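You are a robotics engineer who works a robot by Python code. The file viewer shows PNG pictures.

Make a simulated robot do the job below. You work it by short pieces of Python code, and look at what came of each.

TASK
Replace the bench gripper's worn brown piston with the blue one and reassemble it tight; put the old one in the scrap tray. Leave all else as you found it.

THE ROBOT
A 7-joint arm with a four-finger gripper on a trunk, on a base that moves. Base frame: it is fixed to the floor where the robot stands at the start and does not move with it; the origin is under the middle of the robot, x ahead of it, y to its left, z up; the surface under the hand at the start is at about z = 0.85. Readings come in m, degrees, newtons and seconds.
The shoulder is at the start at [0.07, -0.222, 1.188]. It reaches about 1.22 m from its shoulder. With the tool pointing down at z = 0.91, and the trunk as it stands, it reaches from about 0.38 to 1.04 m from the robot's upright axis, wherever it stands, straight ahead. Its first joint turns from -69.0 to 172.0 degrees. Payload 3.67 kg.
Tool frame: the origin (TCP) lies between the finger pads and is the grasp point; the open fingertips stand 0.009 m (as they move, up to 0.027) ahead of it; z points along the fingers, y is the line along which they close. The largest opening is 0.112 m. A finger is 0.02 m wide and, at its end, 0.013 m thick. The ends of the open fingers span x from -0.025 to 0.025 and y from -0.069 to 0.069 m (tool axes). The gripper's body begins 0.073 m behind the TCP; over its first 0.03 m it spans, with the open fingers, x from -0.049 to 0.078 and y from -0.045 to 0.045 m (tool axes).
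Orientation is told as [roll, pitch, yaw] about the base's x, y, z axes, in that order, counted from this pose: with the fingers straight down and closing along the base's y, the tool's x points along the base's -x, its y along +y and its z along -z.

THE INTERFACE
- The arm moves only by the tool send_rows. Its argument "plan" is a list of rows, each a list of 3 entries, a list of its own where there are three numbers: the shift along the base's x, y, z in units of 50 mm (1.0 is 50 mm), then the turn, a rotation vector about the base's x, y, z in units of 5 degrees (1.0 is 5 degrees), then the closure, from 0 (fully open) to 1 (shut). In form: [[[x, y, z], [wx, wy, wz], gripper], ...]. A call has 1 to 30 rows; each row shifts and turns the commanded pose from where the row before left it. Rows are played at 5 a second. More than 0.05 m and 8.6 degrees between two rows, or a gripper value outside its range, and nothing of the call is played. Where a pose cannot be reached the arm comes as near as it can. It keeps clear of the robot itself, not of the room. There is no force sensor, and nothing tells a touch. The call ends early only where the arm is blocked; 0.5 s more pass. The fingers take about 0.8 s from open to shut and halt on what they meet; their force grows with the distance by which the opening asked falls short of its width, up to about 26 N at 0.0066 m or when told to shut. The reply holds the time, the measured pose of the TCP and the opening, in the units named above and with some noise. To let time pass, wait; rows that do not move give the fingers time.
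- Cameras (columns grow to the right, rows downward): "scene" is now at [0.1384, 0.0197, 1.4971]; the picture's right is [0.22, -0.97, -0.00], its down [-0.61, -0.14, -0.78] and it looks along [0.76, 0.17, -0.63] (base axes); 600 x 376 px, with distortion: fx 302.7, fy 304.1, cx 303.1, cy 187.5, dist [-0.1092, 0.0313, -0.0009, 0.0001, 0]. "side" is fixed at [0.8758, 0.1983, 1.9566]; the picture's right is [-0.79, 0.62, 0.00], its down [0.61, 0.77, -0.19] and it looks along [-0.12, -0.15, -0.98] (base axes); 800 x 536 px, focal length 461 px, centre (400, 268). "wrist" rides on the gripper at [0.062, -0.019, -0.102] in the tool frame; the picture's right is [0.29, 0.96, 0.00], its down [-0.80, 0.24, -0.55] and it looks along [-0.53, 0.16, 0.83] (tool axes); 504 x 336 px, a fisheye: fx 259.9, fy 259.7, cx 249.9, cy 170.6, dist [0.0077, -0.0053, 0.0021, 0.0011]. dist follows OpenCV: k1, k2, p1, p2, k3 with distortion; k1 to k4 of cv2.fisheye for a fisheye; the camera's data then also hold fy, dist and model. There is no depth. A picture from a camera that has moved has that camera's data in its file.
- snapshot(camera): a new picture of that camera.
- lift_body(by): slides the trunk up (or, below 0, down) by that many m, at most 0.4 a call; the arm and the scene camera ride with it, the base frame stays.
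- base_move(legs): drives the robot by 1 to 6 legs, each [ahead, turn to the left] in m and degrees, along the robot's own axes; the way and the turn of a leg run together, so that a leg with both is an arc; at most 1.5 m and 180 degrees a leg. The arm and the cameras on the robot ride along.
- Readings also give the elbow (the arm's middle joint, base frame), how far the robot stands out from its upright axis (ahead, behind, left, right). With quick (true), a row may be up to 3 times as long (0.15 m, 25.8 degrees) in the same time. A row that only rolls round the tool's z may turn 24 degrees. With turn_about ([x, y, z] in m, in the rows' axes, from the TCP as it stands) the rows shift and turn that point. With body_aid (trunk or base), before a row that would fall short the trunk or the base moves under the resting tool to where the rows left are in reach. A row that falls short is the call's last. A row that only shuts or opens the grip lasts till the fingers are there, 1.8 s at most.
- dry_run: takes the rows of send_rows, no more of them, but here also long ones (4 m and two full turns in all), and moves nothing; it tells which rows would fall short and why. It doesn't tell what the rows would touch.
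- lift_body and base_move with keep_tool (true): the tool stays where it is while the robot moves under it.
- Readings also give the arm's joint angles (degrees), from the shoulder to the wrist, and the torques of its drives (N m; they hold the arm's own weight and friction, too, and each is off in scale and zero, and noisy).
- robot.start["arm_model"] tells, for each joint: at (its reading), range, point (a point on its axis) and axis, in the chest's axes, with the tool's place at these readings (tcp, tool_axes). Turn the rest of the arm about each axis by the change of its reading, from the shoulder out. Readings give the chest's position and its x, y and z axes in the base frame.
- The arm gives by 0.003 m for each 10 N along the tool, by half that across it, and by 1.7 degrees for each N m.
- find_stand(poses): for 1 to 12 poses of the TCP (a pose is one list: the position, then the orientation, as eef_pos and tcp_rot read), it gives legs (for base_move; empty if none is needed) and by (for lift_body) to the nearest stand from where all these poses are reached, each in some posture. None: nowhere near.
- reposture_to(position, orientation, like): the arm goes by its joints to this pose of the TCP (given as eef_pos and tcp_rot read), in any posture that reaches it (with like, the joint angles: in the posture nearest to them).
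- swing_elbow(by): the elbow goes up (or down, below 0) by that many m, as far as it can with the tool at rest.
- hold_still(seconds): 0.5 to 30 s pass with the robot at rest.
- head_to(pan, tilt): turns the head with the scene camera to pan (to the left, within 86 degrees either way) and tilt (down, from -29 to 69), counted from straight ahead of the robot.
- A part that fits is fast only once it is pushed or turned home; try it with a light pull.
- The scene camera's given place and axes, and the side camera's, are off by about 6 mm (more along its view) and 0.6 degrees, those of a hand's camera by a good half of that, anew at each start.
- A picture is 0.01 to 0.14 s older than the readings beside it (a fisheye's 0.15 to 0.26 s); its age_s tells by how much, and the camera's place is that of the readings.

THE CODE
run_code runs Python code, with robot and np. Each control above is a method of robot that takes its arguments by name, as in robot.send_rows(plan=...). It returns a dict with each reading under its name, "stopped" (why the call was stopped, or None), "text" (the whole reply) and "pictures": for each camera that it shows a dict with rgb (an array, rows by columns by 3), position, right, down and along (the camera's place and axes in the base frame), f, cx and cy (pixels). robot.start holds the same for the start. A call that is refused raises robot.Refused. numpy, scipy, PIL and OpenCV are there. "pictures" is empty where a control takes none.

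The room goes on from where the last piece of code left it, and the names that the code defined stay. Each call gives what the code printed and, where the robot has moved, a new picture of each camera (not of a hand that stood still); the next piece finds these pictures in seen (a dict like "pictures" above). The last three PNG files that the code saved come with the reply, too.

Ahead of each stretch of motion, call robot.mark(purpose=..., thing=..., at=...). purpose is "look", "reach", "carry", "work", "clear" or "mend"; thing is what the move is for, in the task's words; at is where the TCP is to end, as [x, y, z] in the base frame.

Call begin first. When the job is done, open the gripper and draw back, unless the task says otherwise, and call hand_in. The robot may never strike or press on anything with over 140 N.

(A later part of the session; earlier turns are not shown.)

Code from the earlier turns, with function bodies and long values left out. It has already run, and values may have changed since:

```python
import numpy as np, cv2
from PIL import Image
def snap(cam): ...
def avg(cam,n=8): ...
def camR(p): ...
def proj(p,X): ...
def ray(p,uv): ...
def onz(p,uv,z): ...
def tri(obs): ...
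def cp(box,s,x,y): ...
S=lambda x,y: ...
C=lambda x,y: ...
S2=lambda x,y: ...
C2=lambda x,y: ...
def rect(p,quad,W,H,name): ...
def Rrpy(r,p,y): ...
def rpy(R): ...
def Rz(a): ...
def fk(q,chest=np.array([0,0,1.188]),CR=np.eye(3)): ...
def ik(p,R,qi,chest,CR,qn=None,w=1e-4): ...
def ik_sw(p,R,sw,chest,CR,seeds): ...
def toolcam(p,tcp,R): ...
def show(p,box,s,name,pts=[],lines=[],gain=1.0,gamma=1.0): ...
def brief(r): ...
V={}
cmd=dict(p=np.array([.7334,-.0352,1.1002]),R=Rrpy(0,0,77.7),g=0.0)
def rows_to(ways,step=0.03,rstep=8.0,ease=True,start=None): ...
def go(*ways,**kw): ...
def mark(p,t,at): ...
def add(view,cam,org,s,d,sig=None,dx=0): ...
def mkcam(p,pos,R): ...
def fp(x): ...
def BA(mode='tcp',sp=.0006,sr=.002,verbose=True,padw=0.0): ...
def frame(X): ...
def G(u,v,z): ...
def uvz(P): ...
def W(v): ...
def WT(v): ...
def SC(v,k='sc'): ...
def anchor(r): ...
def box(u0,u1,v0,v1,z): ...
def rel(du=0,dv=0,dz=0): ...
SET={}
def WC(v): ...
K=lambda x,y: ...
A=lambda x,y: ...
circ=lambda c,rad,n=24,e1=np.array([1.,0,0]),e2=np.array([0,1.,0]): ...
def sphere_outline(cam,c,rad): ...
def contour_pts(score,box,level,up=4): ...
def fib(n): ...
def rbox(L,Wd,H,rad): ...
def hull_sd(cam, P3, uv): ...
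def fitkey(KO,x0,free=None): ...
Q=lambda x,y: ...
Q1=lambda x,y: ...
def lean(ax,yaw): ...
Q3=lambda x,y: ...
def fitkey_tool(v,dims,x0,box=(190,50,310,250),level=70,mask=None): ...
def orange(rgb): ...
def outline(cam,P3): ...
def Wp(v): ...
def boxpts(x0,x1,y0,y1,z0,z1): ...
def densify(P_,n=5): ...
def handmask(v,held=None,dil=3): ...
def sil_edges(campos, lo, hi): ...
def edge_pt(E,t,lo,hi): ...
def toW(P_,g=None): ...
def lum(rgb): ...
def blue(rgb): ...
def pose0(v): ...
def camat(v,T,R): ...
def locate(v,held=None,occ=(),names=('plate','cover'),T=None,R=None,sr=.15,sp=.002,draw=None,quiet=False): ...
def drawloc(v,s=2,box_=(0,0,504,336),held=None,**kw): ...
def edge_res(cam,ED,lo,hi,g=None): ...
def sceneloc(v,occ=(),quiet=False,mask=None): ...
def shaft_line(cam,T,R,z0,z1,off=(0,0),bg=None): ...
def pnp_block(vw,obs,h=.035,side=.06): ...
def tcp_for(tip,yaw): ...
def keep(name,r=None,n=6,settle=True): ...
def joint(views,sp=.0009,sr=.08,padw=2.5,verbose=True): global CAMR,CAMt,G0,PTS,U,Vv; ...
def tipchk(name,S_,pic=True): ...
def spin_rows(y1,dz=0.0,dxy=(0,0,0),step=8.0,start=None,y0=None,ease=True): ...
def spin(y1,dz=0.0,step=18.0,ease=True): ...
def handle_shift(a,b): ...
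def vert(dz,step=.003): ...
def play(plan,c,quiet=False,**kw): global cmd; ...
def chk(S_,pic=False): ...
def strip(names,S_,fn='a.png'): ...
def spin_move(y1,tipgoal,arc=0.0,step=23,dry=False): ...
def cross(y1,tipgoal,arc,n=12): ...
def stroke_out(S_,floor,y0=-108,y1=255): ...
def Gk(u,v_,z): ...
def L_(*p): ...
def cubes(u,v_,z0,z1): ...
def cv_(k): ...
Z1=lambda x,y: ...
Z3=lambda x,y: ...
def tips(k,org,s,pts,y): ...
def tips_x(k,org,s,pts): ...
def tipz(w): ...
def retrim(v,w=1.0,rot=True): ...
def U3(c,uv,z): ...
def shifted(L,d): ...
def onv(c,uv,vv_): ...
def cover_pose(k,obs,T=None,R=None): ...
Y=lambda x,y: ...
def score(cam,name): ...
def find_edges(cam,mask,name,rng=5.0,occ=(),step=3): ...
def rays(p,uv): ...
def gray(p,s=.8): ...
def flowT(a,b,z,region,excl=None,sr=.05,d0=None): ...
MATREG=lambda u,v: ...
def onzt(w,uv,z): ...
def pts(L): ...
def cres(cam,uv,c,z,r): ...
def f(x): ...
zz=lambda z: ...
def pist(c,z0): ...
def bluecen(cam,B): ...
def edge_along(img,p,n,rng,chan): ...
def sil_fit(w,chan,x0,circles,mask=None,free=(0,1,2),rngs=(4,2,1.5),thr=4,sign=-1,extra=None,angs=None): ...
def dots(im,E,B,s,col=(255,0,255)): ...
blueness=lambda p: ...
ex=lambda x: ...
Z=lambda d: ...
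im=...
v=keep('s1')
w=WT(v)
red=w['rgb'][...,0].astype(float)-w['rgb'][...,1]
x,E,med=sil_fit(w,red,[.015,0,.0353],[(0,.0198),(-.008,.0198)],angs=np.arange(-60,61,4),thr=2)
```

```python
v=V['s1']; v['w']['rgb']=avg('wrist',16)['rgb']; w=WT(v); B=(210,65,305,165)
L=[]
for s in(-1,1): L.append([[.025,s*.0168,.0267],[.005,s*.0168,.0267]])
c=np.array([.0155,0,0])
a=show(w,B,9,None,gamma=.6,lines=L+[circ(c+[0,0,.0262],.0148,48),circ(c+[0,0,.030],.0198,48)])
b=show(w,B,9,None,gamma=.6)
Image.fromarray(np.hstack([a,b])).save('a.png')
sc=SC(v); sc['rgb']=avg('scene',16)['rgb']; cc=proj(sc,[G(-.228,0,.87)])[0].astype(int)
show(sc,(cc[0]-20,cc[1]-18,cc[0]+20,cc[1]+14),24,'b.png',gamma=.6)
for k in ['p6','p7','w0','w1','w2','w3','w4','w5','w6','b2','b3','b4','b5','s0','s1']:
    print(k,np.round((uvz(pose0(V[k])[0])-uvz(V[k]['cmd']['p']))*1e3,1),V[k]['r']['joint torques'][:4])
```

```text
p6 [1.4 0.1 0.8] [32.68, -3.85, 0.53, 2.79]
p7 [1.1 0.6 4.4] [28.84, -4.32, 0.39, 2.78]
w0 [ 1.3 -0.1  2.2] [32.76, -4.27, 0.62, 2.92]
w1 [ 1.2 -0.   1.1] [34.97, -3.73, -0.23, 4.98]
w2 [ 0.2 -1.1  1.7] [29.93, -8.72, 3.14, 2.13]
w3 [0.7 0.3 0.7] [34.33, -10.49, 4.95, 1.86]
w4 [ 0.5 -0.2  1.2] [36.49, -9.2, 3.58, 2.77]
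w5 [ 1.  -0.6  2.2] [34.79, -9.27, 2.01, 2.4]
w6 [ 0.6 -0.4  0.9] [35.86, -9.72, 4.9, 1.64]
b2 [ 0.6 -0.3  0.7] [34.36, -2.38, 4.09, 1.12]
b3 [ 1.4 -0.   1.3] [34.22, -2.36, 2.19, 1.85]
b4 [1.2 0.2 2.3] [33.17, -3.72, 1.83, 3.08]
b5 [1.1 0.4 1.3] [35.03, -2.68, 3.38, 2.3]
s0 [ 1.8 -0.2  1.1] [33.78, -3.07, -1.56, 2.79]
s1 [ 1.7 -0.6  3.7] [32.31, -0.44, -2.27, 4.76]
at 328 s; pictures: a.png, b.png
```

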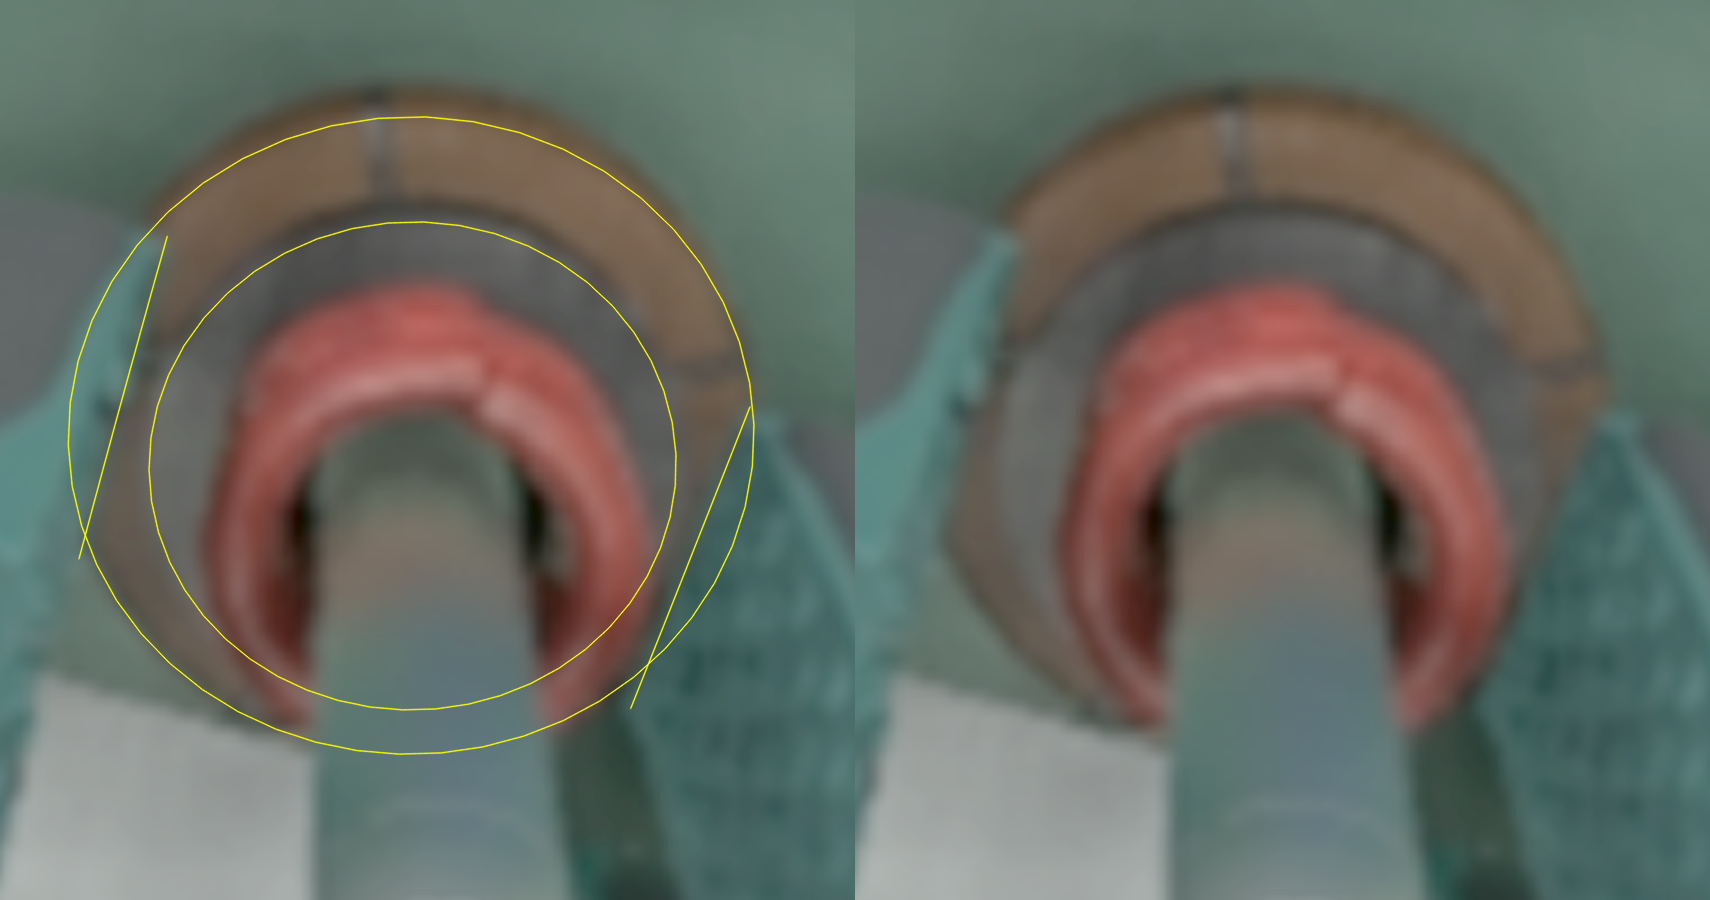

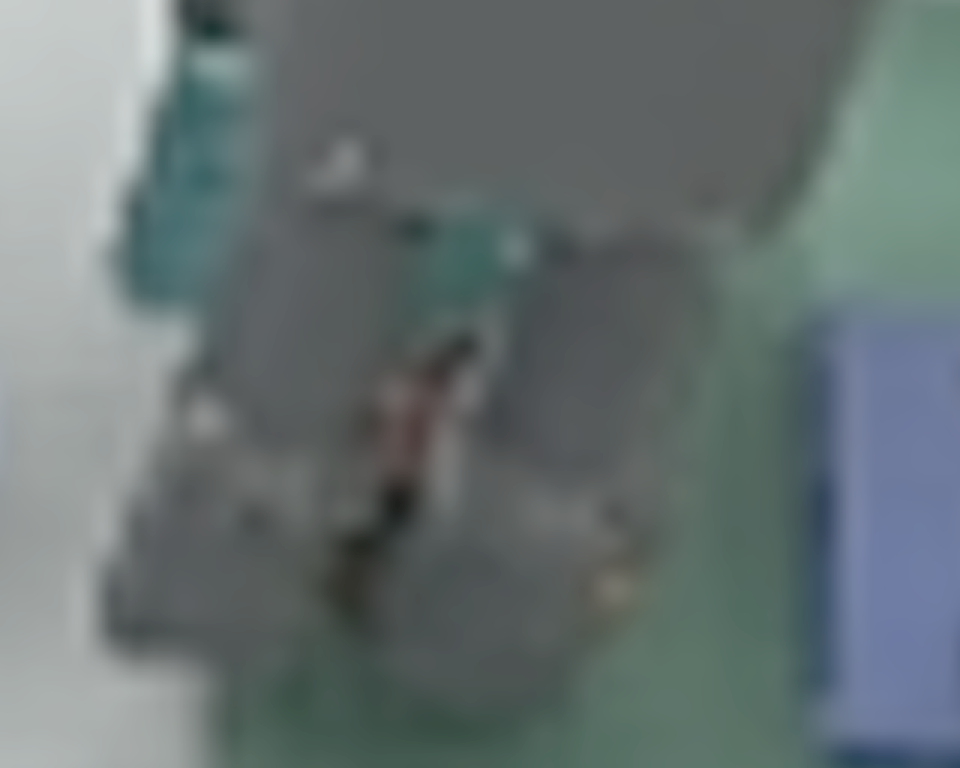

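```python
r=go((rel(dz=.0028),None,None),ease=False)
r=go((None,None,1.0))
v=keep('s2'); print(v['r']['opening'],v['r']['joint torques'])
REG=lambda u,v:MATREG(u,v)&(np.hypot(u+.228,v-.075)>.045)
x=flowT(V['s1'],v,.856,REG,excl=(190,60,320,200))
mark('carry','black washer with the red spring',G(-.135,0,.888))
r=vert(.008,.004); v=keep('s3'); x=flowT(V['s2'],v,.856,REG,excl=(190,60,320,200))
B=(205,60,310,195)
Image.fromarray(np.hstack([show(V[k]['w'],B,7,None,gamma=.6) for k in('s2','s3')])).save('a.png')
```

```text
t 328.9 rows 1 cmd [ 0.6971 -0.1751  0.8911] [ 0.   0.  78.2] err mm [1.5 1.1 0.8] deg [-0.1 -0.1  0.1] open 0.0328 q [132   5 -17 136 -71  10  -5] tq [32.94, -1.0, -2.99, 0.97, -0.27, -1.02, 0.08] chest z 1.2682
t 329.7 rows 1 cmd [ 0.6971 -0.1751  0.8911] [ 0.   0.  78.2] err mm [2.  0.9 1.1] deg [-0.2 -0.1 -0.1] open 0.0286 q [132   5 -17 136 -71  10  -5] tq [31.99, -2.06, -2.57, 2.65, -0.26, -0.48, -0.08] chest z 1.2682
0.0286 [32.78, -1.65, -2.86, 2.78, -0.35, -0.72, 0.13]
moved uvz mm [-1.09  0.14  0.65] asked [0.  0.  2.8] rot [ 0.38 -0.12 -0.15] n 3783 res 0.27
t 331.0 rows 2 cmd [ 0.6971 -0.1751  0.8991] [ 0.   0.  78.2] err mm [1.2 1.7 0.2] deg [-0.  -0.2 -0. ] open 0.0286 q [133   6 -16 136 -72   8  -4] tq [34.2, -1.56, -2.3, 3.9, -0.27, -0.51, 0.06] chest z 1.2682
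moved uvz mm [ 0.22 -0.53  6.58] asked [0. 0. 8.] rot [ 0.01 -0.08  0.03] n 3966 res 0.33
at 331 s; pictures: scene, wrist, side, a.png
```

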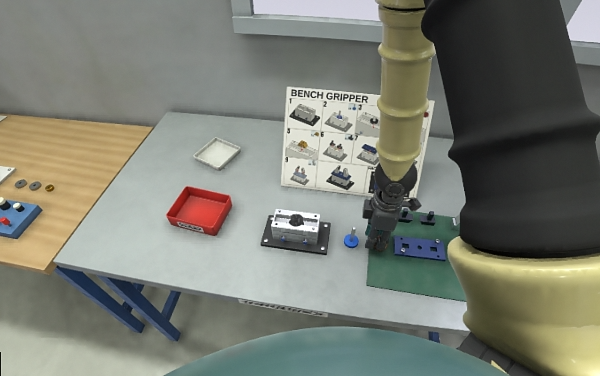

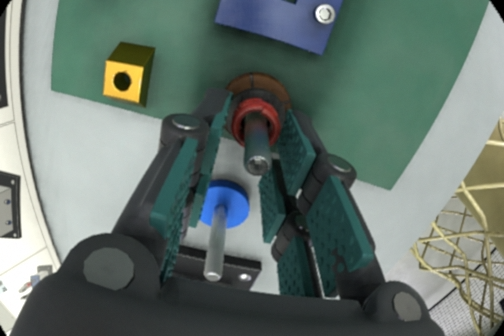

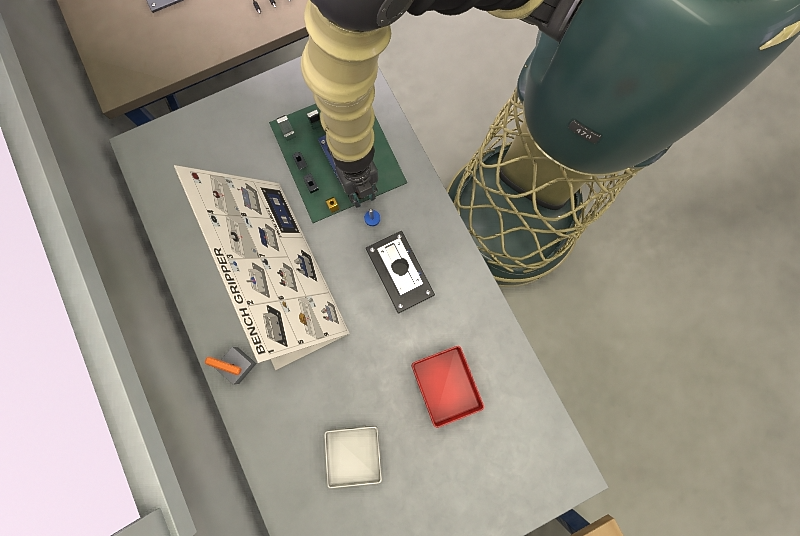

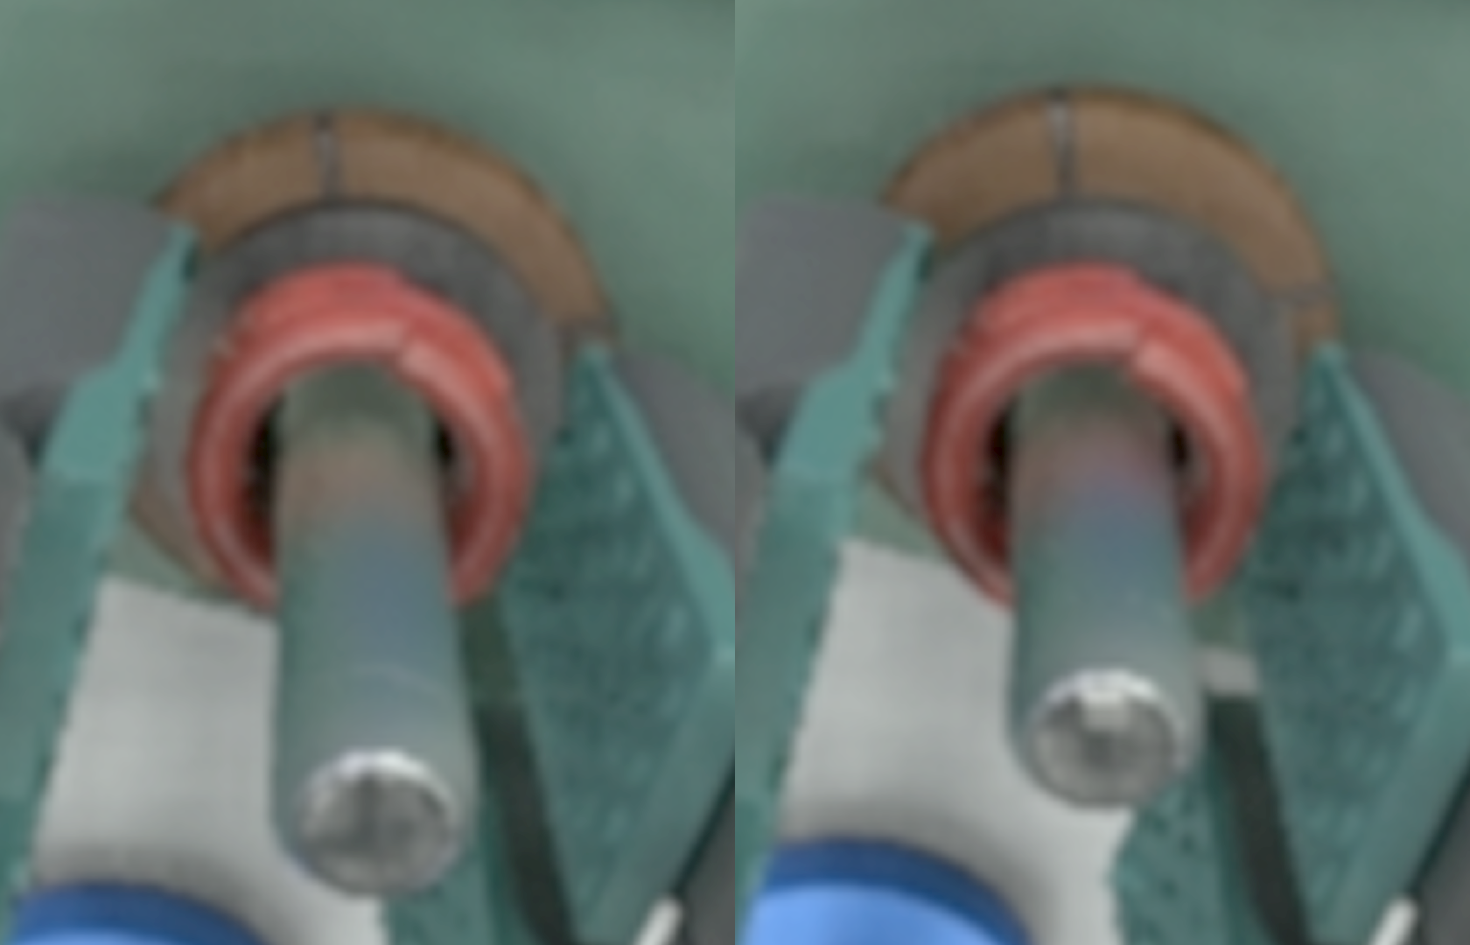

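```python
p=cmd['p'].copy(); p[2]=.9535
r=go((p,None,None,.008)); v=keep('s4'); print(v['r']['opening'])
w=WT(v); red=w['rgb'][...,0].astype(float)-w['rgb'][...,1]
x,E,med=sil_fit(w,red,[.015,0,.099],[(0,.0198),(-.009,.0198)],angs=np.arange(-70,71,4),thr=2)
print('old',np.round(x*1e3,2),len(E),med)
B=(205,45,305,155)
Image.fromarray(np.hstack([dots(show(w,B,8,None,gamma=.6),E,B,8),show(V['s3']['w'],B,8,None,gamma=.6)])).save('a.png')
```

```text
t 333.6 rows 9 cmd [ 0.6971 -0.1751  0.9535] [ 0.   0.  78.2] err mm [0.5 1.3 0.5] deg [-0.2 -0.1 -0.1] open 0.0286 q [145  22 -10 138 -75 -12  -7] tq [31.27, -8.62, 2.01, 1.36, -0.33, -0.63, 0.19] chest z 1.268
0.0286
old [14.68 -0.17 97.69] 36 0.058611818911558436
at 334 s; pictures: scene, wrist, side, a.png
```

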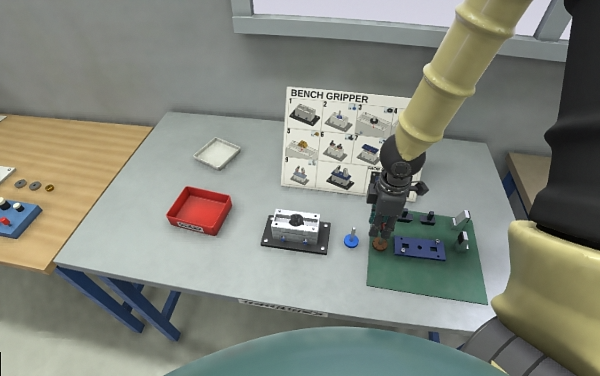

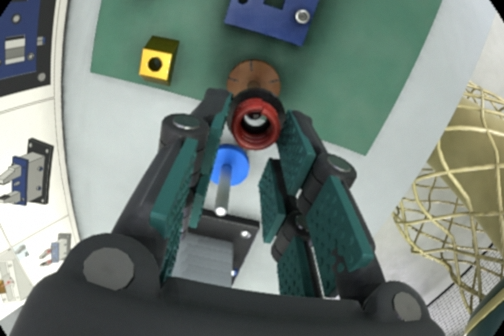

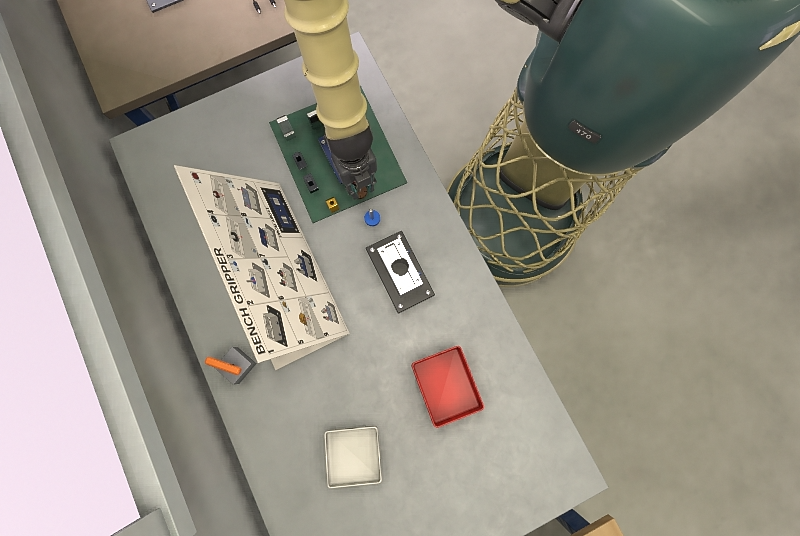

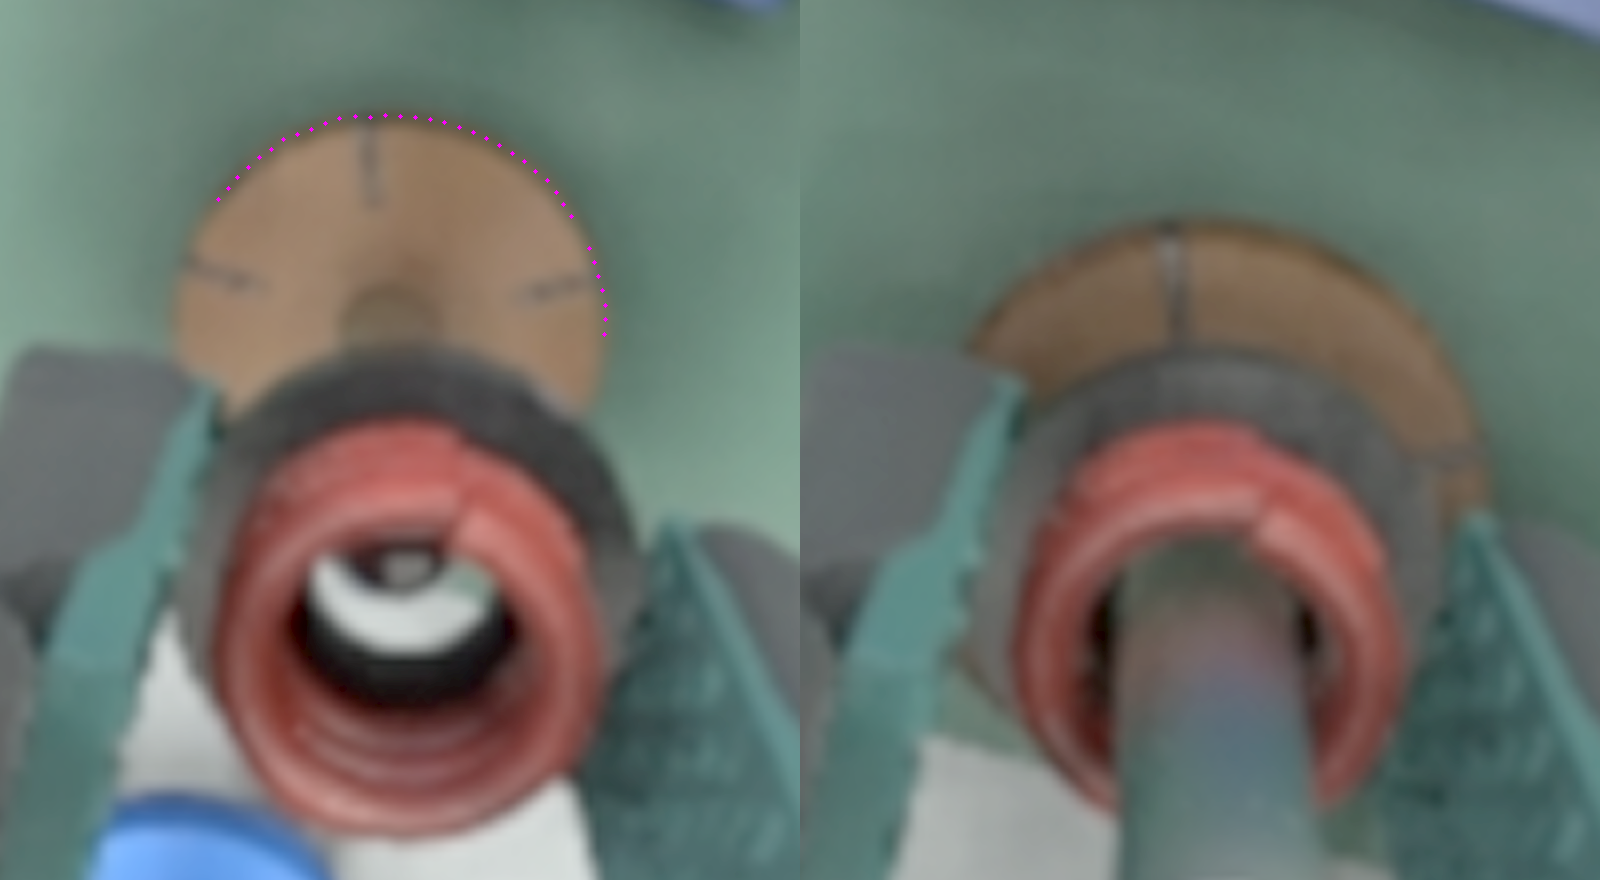

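```python
r=go((G(-.205,-.0008,.9555),None,None,.005),(G(-.143,0,.9545),None,None,.014),(G(-.1355,0,.9505),None,None,.005)); v=keep('s5')
w=WT(v)
x,E,med=sil_fit(w,-w['rgb'][...,0].astype(float),[.015,0,.099],[(0,.0198),(-.009,.0198)],angs=np.arange(-90,91,4),mask=handmask(v,None))
print('blue',np.round(x*1e3,2),len(E),med)
B=(205,45,305,155)
Image.fromarray(np.hstack([dots(show(w,B,8,None,gamma=.6),E,B,8),show(V['s4']['w'],B,8,None,gamma=.6)])).save('a.png')
```

```text
t 336.3 rows 9 cmd [ 0.7137 -0.0998  0.9505] [ 0.   0.  78.2] err mm [0.9 2.8 1.2] deg [ 0.2 -0.  -0. ] open 0.0286 q [142  17  -1 135 -69 -14  -4] tq [32.89, -4.72, 3.15, 2.72, -0.43, -0.63, -0.15] chest z 1.2687
blue [ 16.37  -0.92 101.05] 46 0.07564480109690033
at 337 s; pictures: scene, wrist, side, a.png
```

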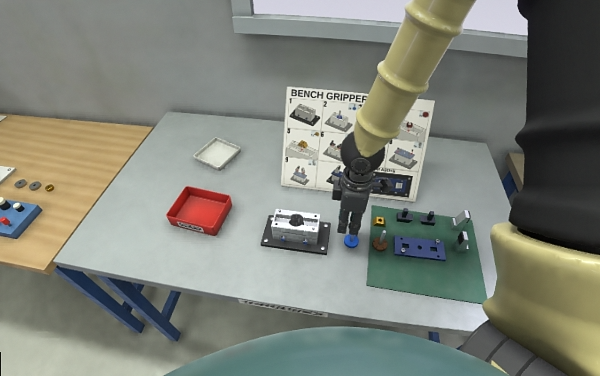

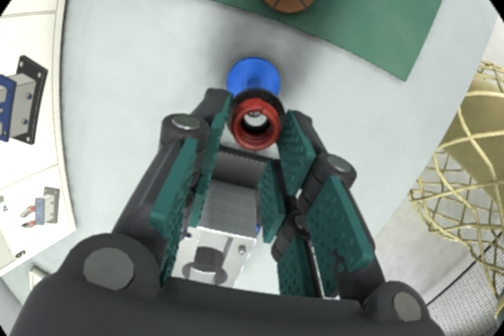

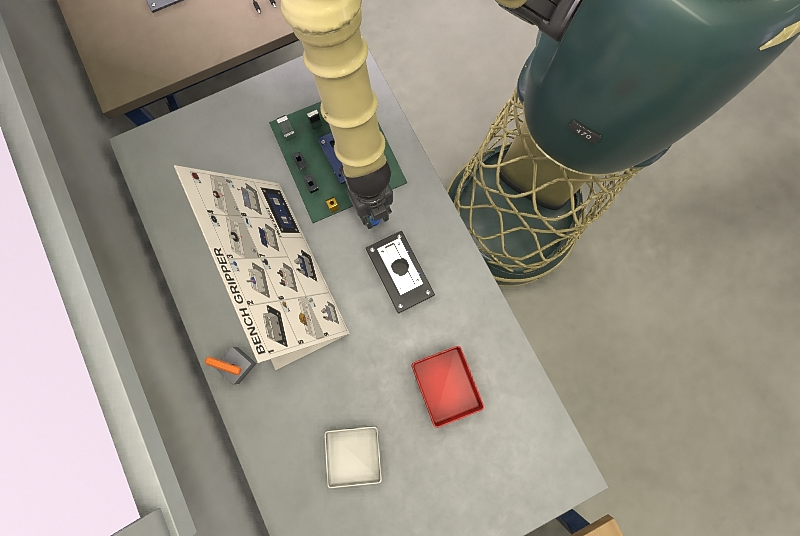

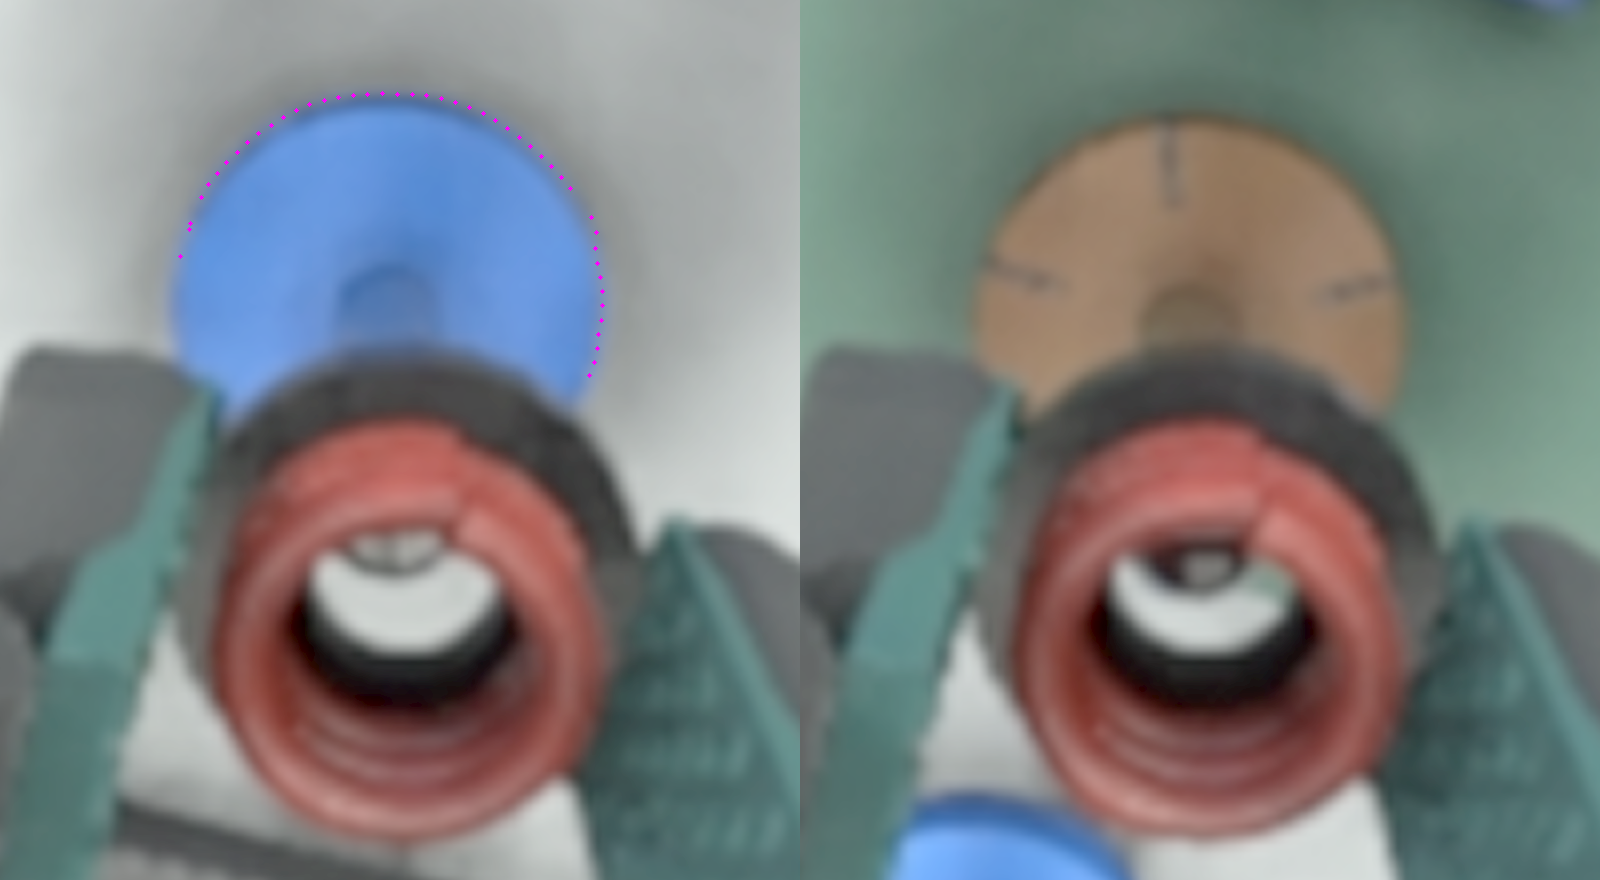

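```python
r=go((rel(-.0013,.0008,-.003),None,None,.002),(rel(-.0013,.0008,-.016),None,None,.0035),ease=False); v=keep('s6')
w=WT(v)
x,E,med=sil_fit(w,-w['rgb'][...,0].astype(float),[.015,0,.084],[(0,.0198),(-.009,.0198)],angs=np.arange(-80,81,4),mask=handmask(v,None))
print('blue',np.round(x*1e3,2),len(E),med,v['r']['joint torques'])
B=(205,45,305,155)
Image.fromarray(np.hstack([dots(show(w,B,8,None,gamma=.6),E,B,8),show(V['s5']['w'],B,8,None,gamma=.6)])).save('a.png')
```

```text
t 338.5 rows 6 cmd [ 0.7142 -0.1013  0.9345] [ 0.   0.  78.2] err mm [1.3 0.4 0.2] deg [ 0.3 -0.1 -0. ] open 0.0286 q [139  15  -2 135 -70 -10  -2] tq [32.23, -3.49, 3.3, 0.73, -0.44, -0.64, -0.19] chest z 1.2683
blue [14.35  0.21 83.57] 41 0.07397179178894597 [34.83, -2.79, 1.81, 2.59, -0.25, -0.82, -0.04]
at 339 s; pictures: scene, wrist, side, a.png
```

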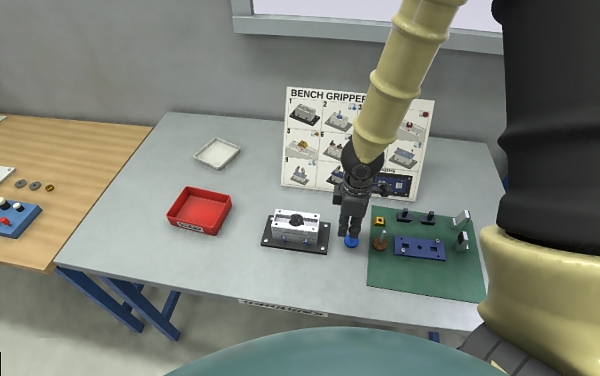

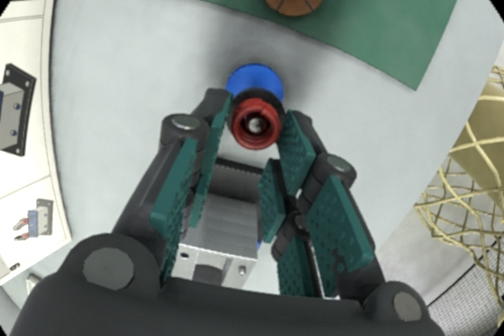

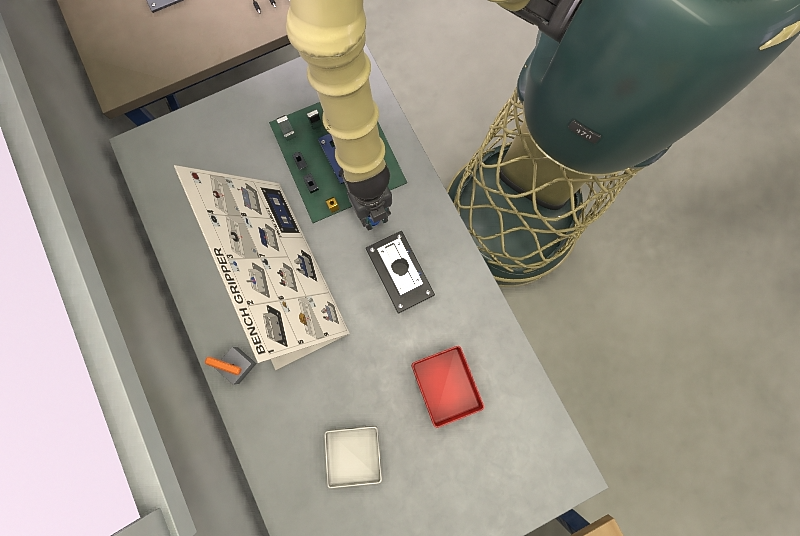

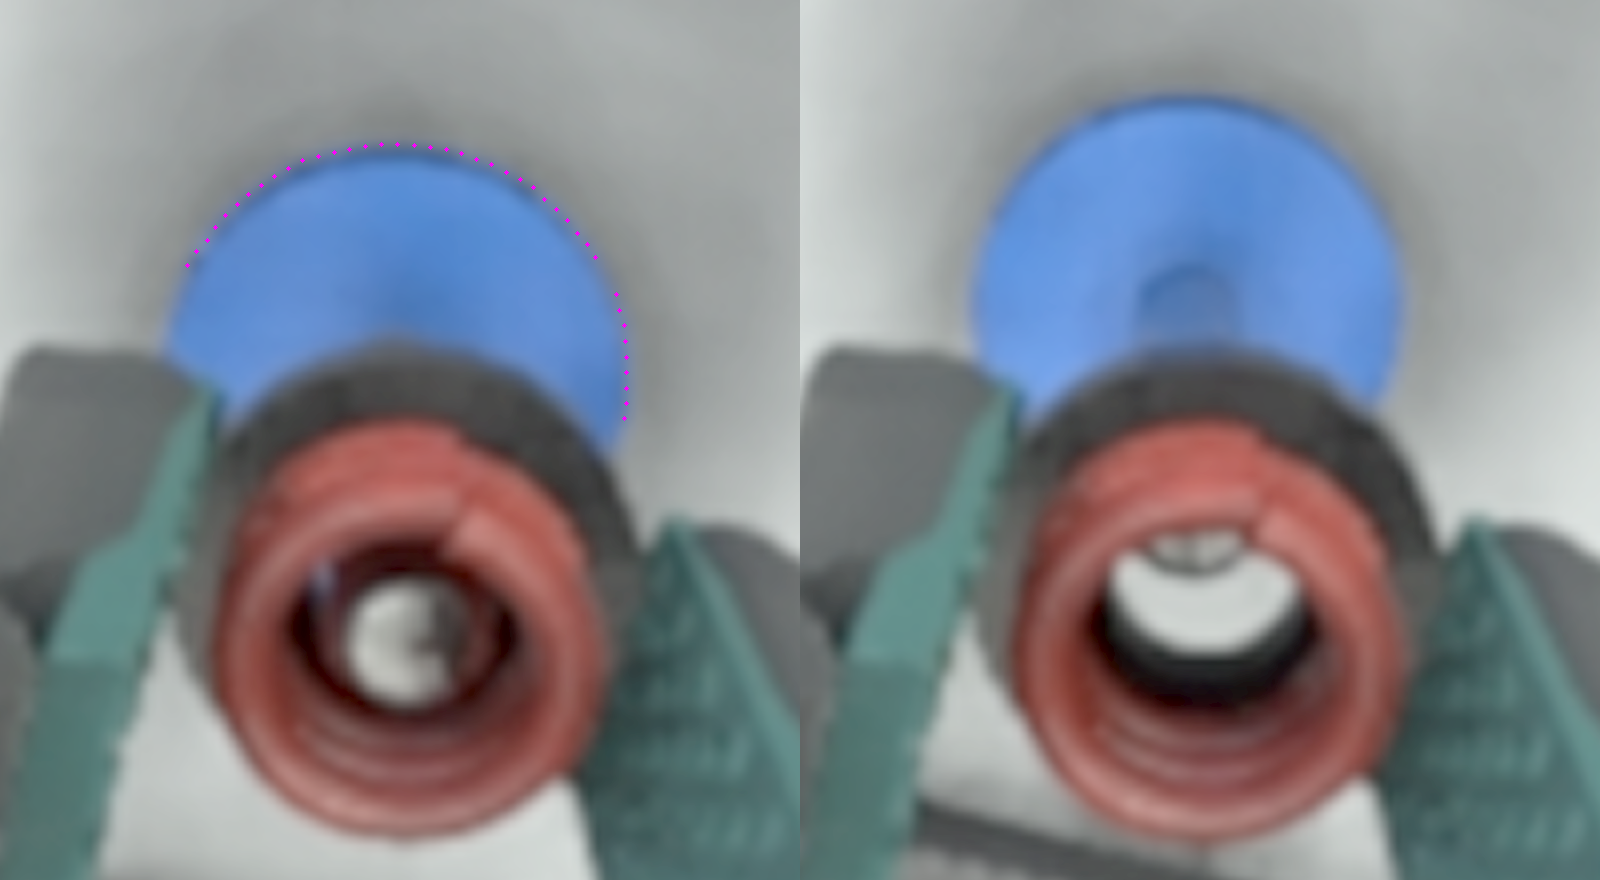

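```python
r=go((rel(.0004,0,-.036),None,None,.009),(rel(.0004,0,-.0467),None,None,.004),ease=False); v=keep('s7')
w=WT(v)
x,E,med=sil_fit(w,-w['rgb'][...,0].astype(float),[.015,0,.037],[(0,.0198),(-.009,.0198)],angs=np.arange(-50,51,4))
print('blue',np.round(x*1e3,2),len(E),med,v['r']['joint torques'],np.round((uvz(pose0(v)[0])-uvz(cmd['p']))*1e3,1))
B=(205,60,310,195)
Image.fromarray(np.hstack([dots(show(w,B,7,None,gamma=.6),E,B,7),show(V['s2']['w'],B,7,None,gamma=.6)])).save('a.png')
```

```text
t 340.9 rows 8 cmd [ 0.7143 -0.1009  0.8878] [ 0.   0.  78.2] err mm [0.7 2.8 1.1] deg [ 0.1 -0.  -0. ] open 0.0286 q [132   5  -7 133 -71   2   2] tq [35.08, -0.16, -1.0, 3.28, -0.17, -0.69, 0.12] chest z 1.2686
blue [15.48 -0.13 38.36] 26 0.031049332428863957 [35.89, 0.76, 0.14, 3.9, -0.62, -0.51, -0.07] [1.2 0.4 1.7]
at 341 s; pictures: scene, wrist, side, a.png
```

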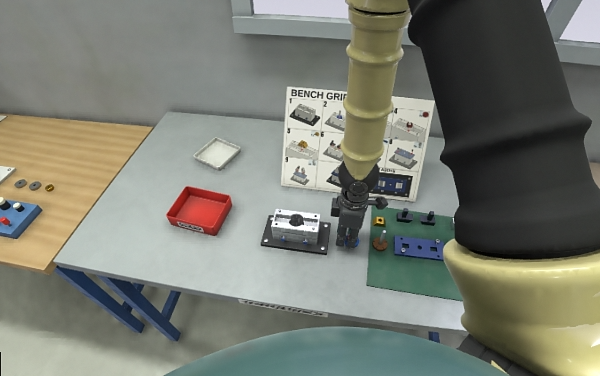

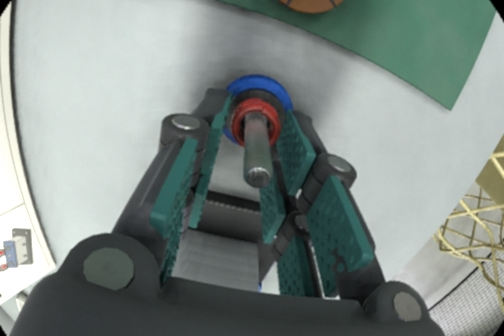

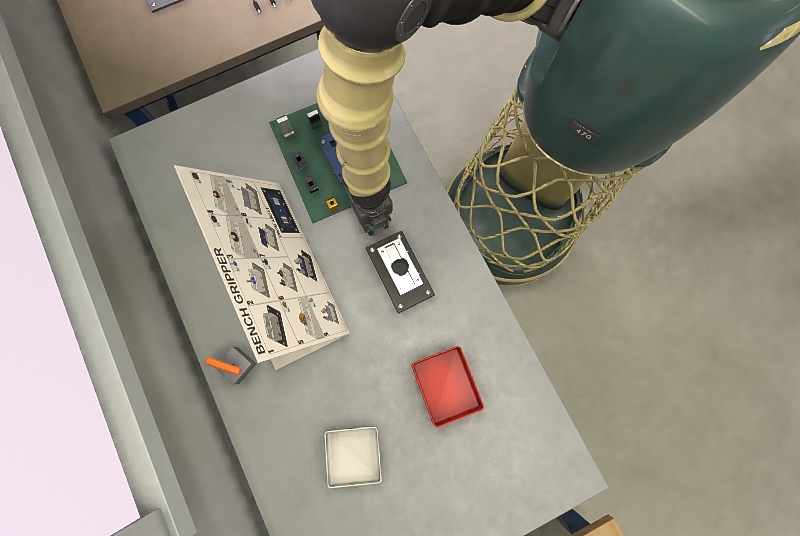

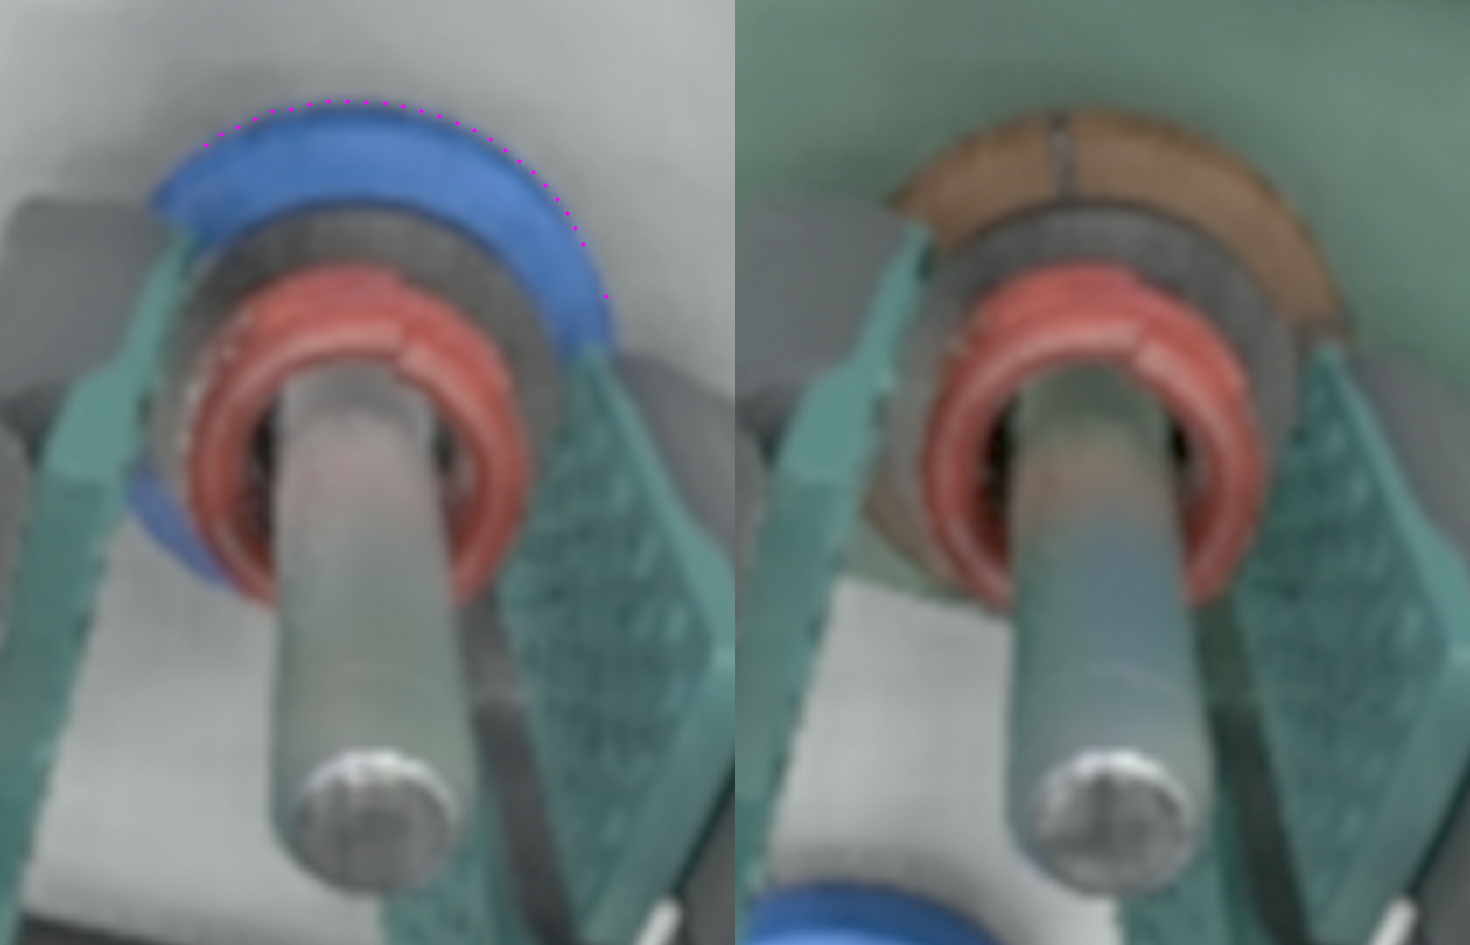

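```python
SET['blue2']=dict(p=cmd['p'].copy())
mark('clear','black washer with the red spring',rel(dz=.065))
r=go((rel(dz=.0006),None,.67),ease=False)
mark('reach','brass wedge',SET['wedge']['p'])
r=go((rel(dz=.012),None,None,.012),(rel(dz=.066),None,None,.025),(G(-.195,.062,.955),None,.70,.03),(G(-.213,.075,.92),None,None,.025),(G(-.213,.075,.8848),None,None,.015))
v=keep('w7')
x=flowT(V['w6'],v,.856,lambda u,v:MATREG(u,v)&(np.hypot(u+.228,v)>.05),excl=(215,58,300,160))
B=(205,60,310,165)
Image.fromarray(np.hstack([show(V[k]['w'],B,7,None,gamma=.7) for k in('w7','w6')])).save('a.png')
```

```text
t 342.0 rows 1 cmd [ 0.7143 -0.1009  0.8884] [ 0.   0.  78.2] err mm [-0.1  1.   0.5] deg [ 0.3 -0.1 -0. ] open 0.0368 q [132   5  -7 133 -71   2   2] tq [36.15, 0.02, -1.39, 3.71, -0.26, -0.65, -0.09] chest z 1.2684
t 345.1 rows 13 cmd [ 0.7713 -0.191   0.8848] [ 0.   0.  78.2] err mm [ 0.8  2.3 -0.5] deg [ 0.1 -0.   0.1] open 0.0336 q [135  28  -7 126 -75 -15 -12] tq [34.48, -10.25, 3.74, 3.88, -0.39, -0.56, 0.15] chest z 1.2681
moved uvz mm [ 0.81  1.11 -0.17] asked [0.  0.  0.3] rot [-0.07  0.17  0.11] n 5003 res 0.34
at 346 s; pictures: scene, wrist, side, a.png
```

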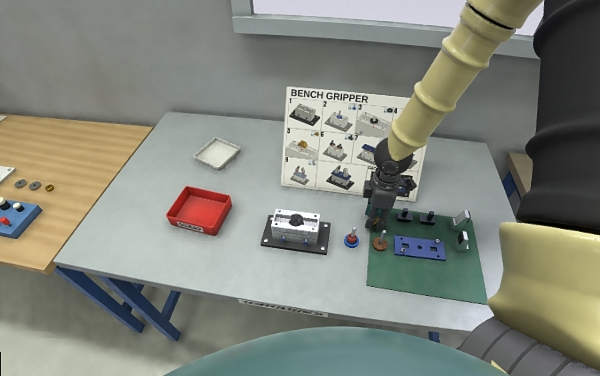

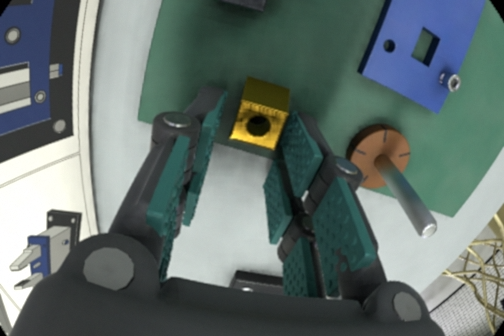

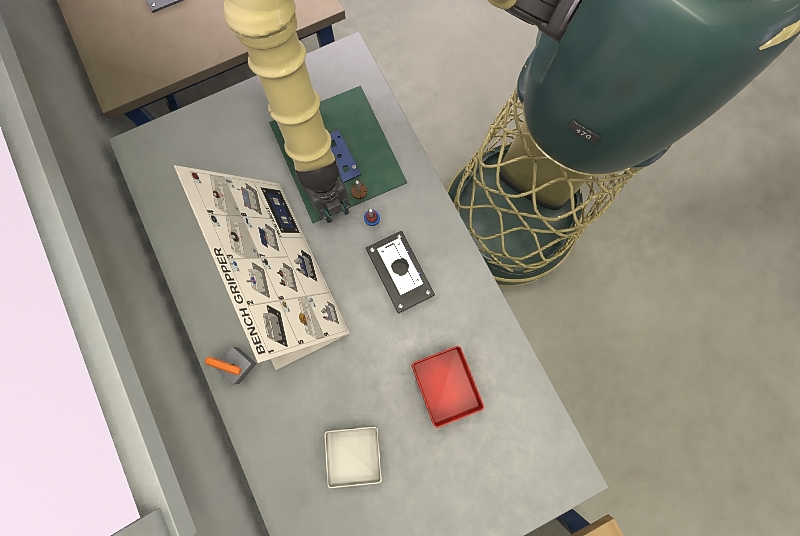

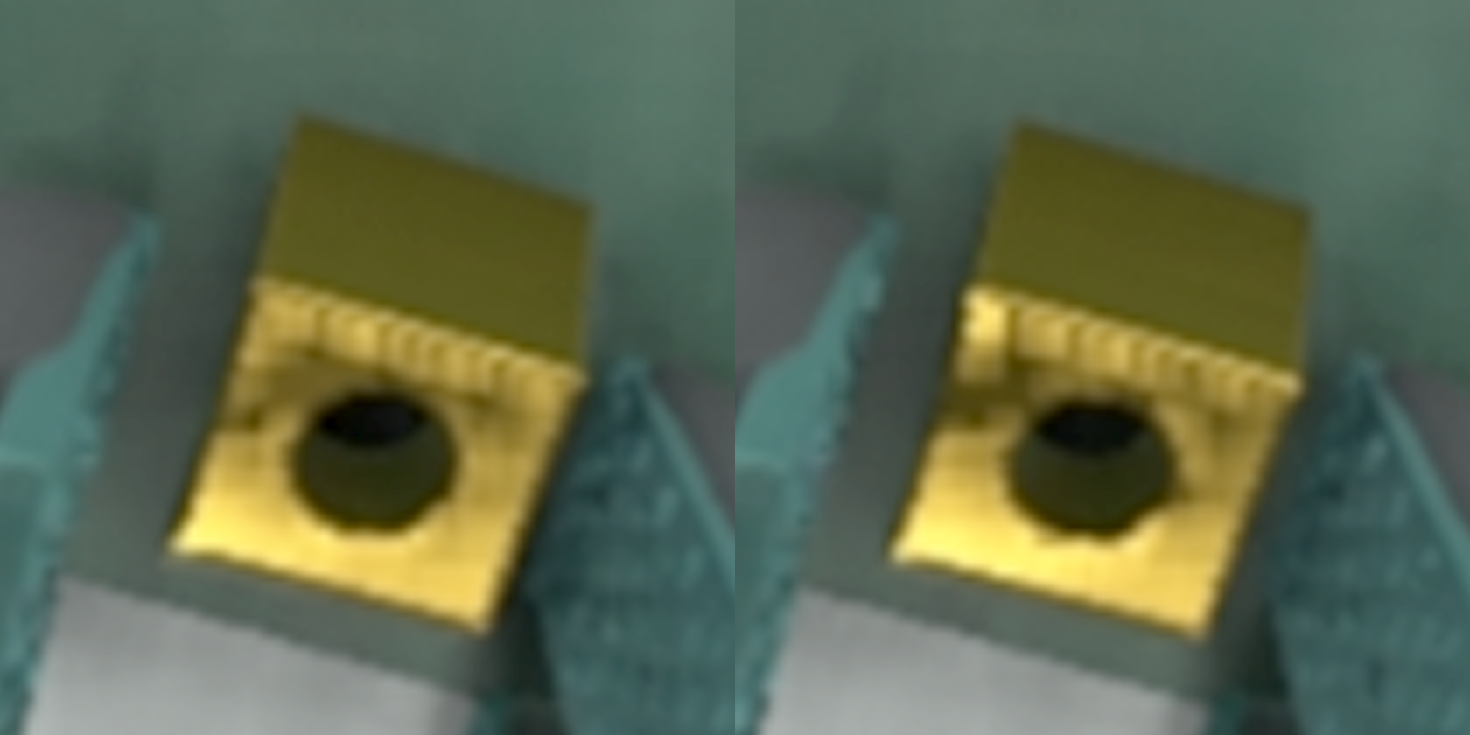

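```python
r=go((rel(-.0007,-.0013,0),None,.74),(None,None,1.0),ease=False)
v=keep('w8'); print(v['r']['opening'])
mark('carry','brass wedge',G(-.136,.001,.911))
pb=uvz(SET['blue2']['p'])
r=go((rel(dz=.03),None,None,.02),(G(-.195,.06,.96),None,None,.03),(G(pb[0]-.008,pb[1]+.008,.962),None,None,.03),(G(pb[0],pb[1],.9525),None,None,.008))
v=keep('w9'); w=WT(v)
x,E,med=sil_fit(w,-w['rgb'][...,0].astype(float),[.015,0,.102],[(0,.0198),(-.009,.0198)],angs=np.arange(-90,91,4),mask=handmask(v,None)|(w['rgb'][...,0].astype(int)-w['rgb'][...,2]>25))
print('blue',np.round(x*1e3,2),len(E),med)
B=(205,45,305,155)
Image.fromarray(np.hstack([dots(show(w,B,8,None,gamma=.7),E,B,8),show(V['w2']['w'],B,8,None,gamma=.7)])).save('a.png')
```

```text
t 346.2 rows 2 cmd [ 0.7699 -0.1914  0.8848] [ 0.   0.  78.2] err mm [ 1.9  1.2 -0.3] deg [0.1 0.1 0.1] open 0.0224 q [135  28  -7 126 -75 -15 -12] tq [34.3, -9.35, 4.01, 0.6, -0.31, -0.69, -0.11] chest z 1.2681
0.0224
t 349.1 rows 9 cmd [ 0.7143 -0.1009  0.9525] [ 0.   0.  78.2] err mm [ 0.3  1.6 -0.4] deg [0.2 0.1 0.1] open 0.0224 q [142  19   0 135 -71 -15  -2] tq [33.96, -5.87, 5.42, 1.81, -0.33, -0.41, -0.28] chest z 1.2688
blue [ 16.33  -0.71 102.67] 43 0.06586444293749799
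at 350 s; pictures: scene, wrist, side, a.png
```

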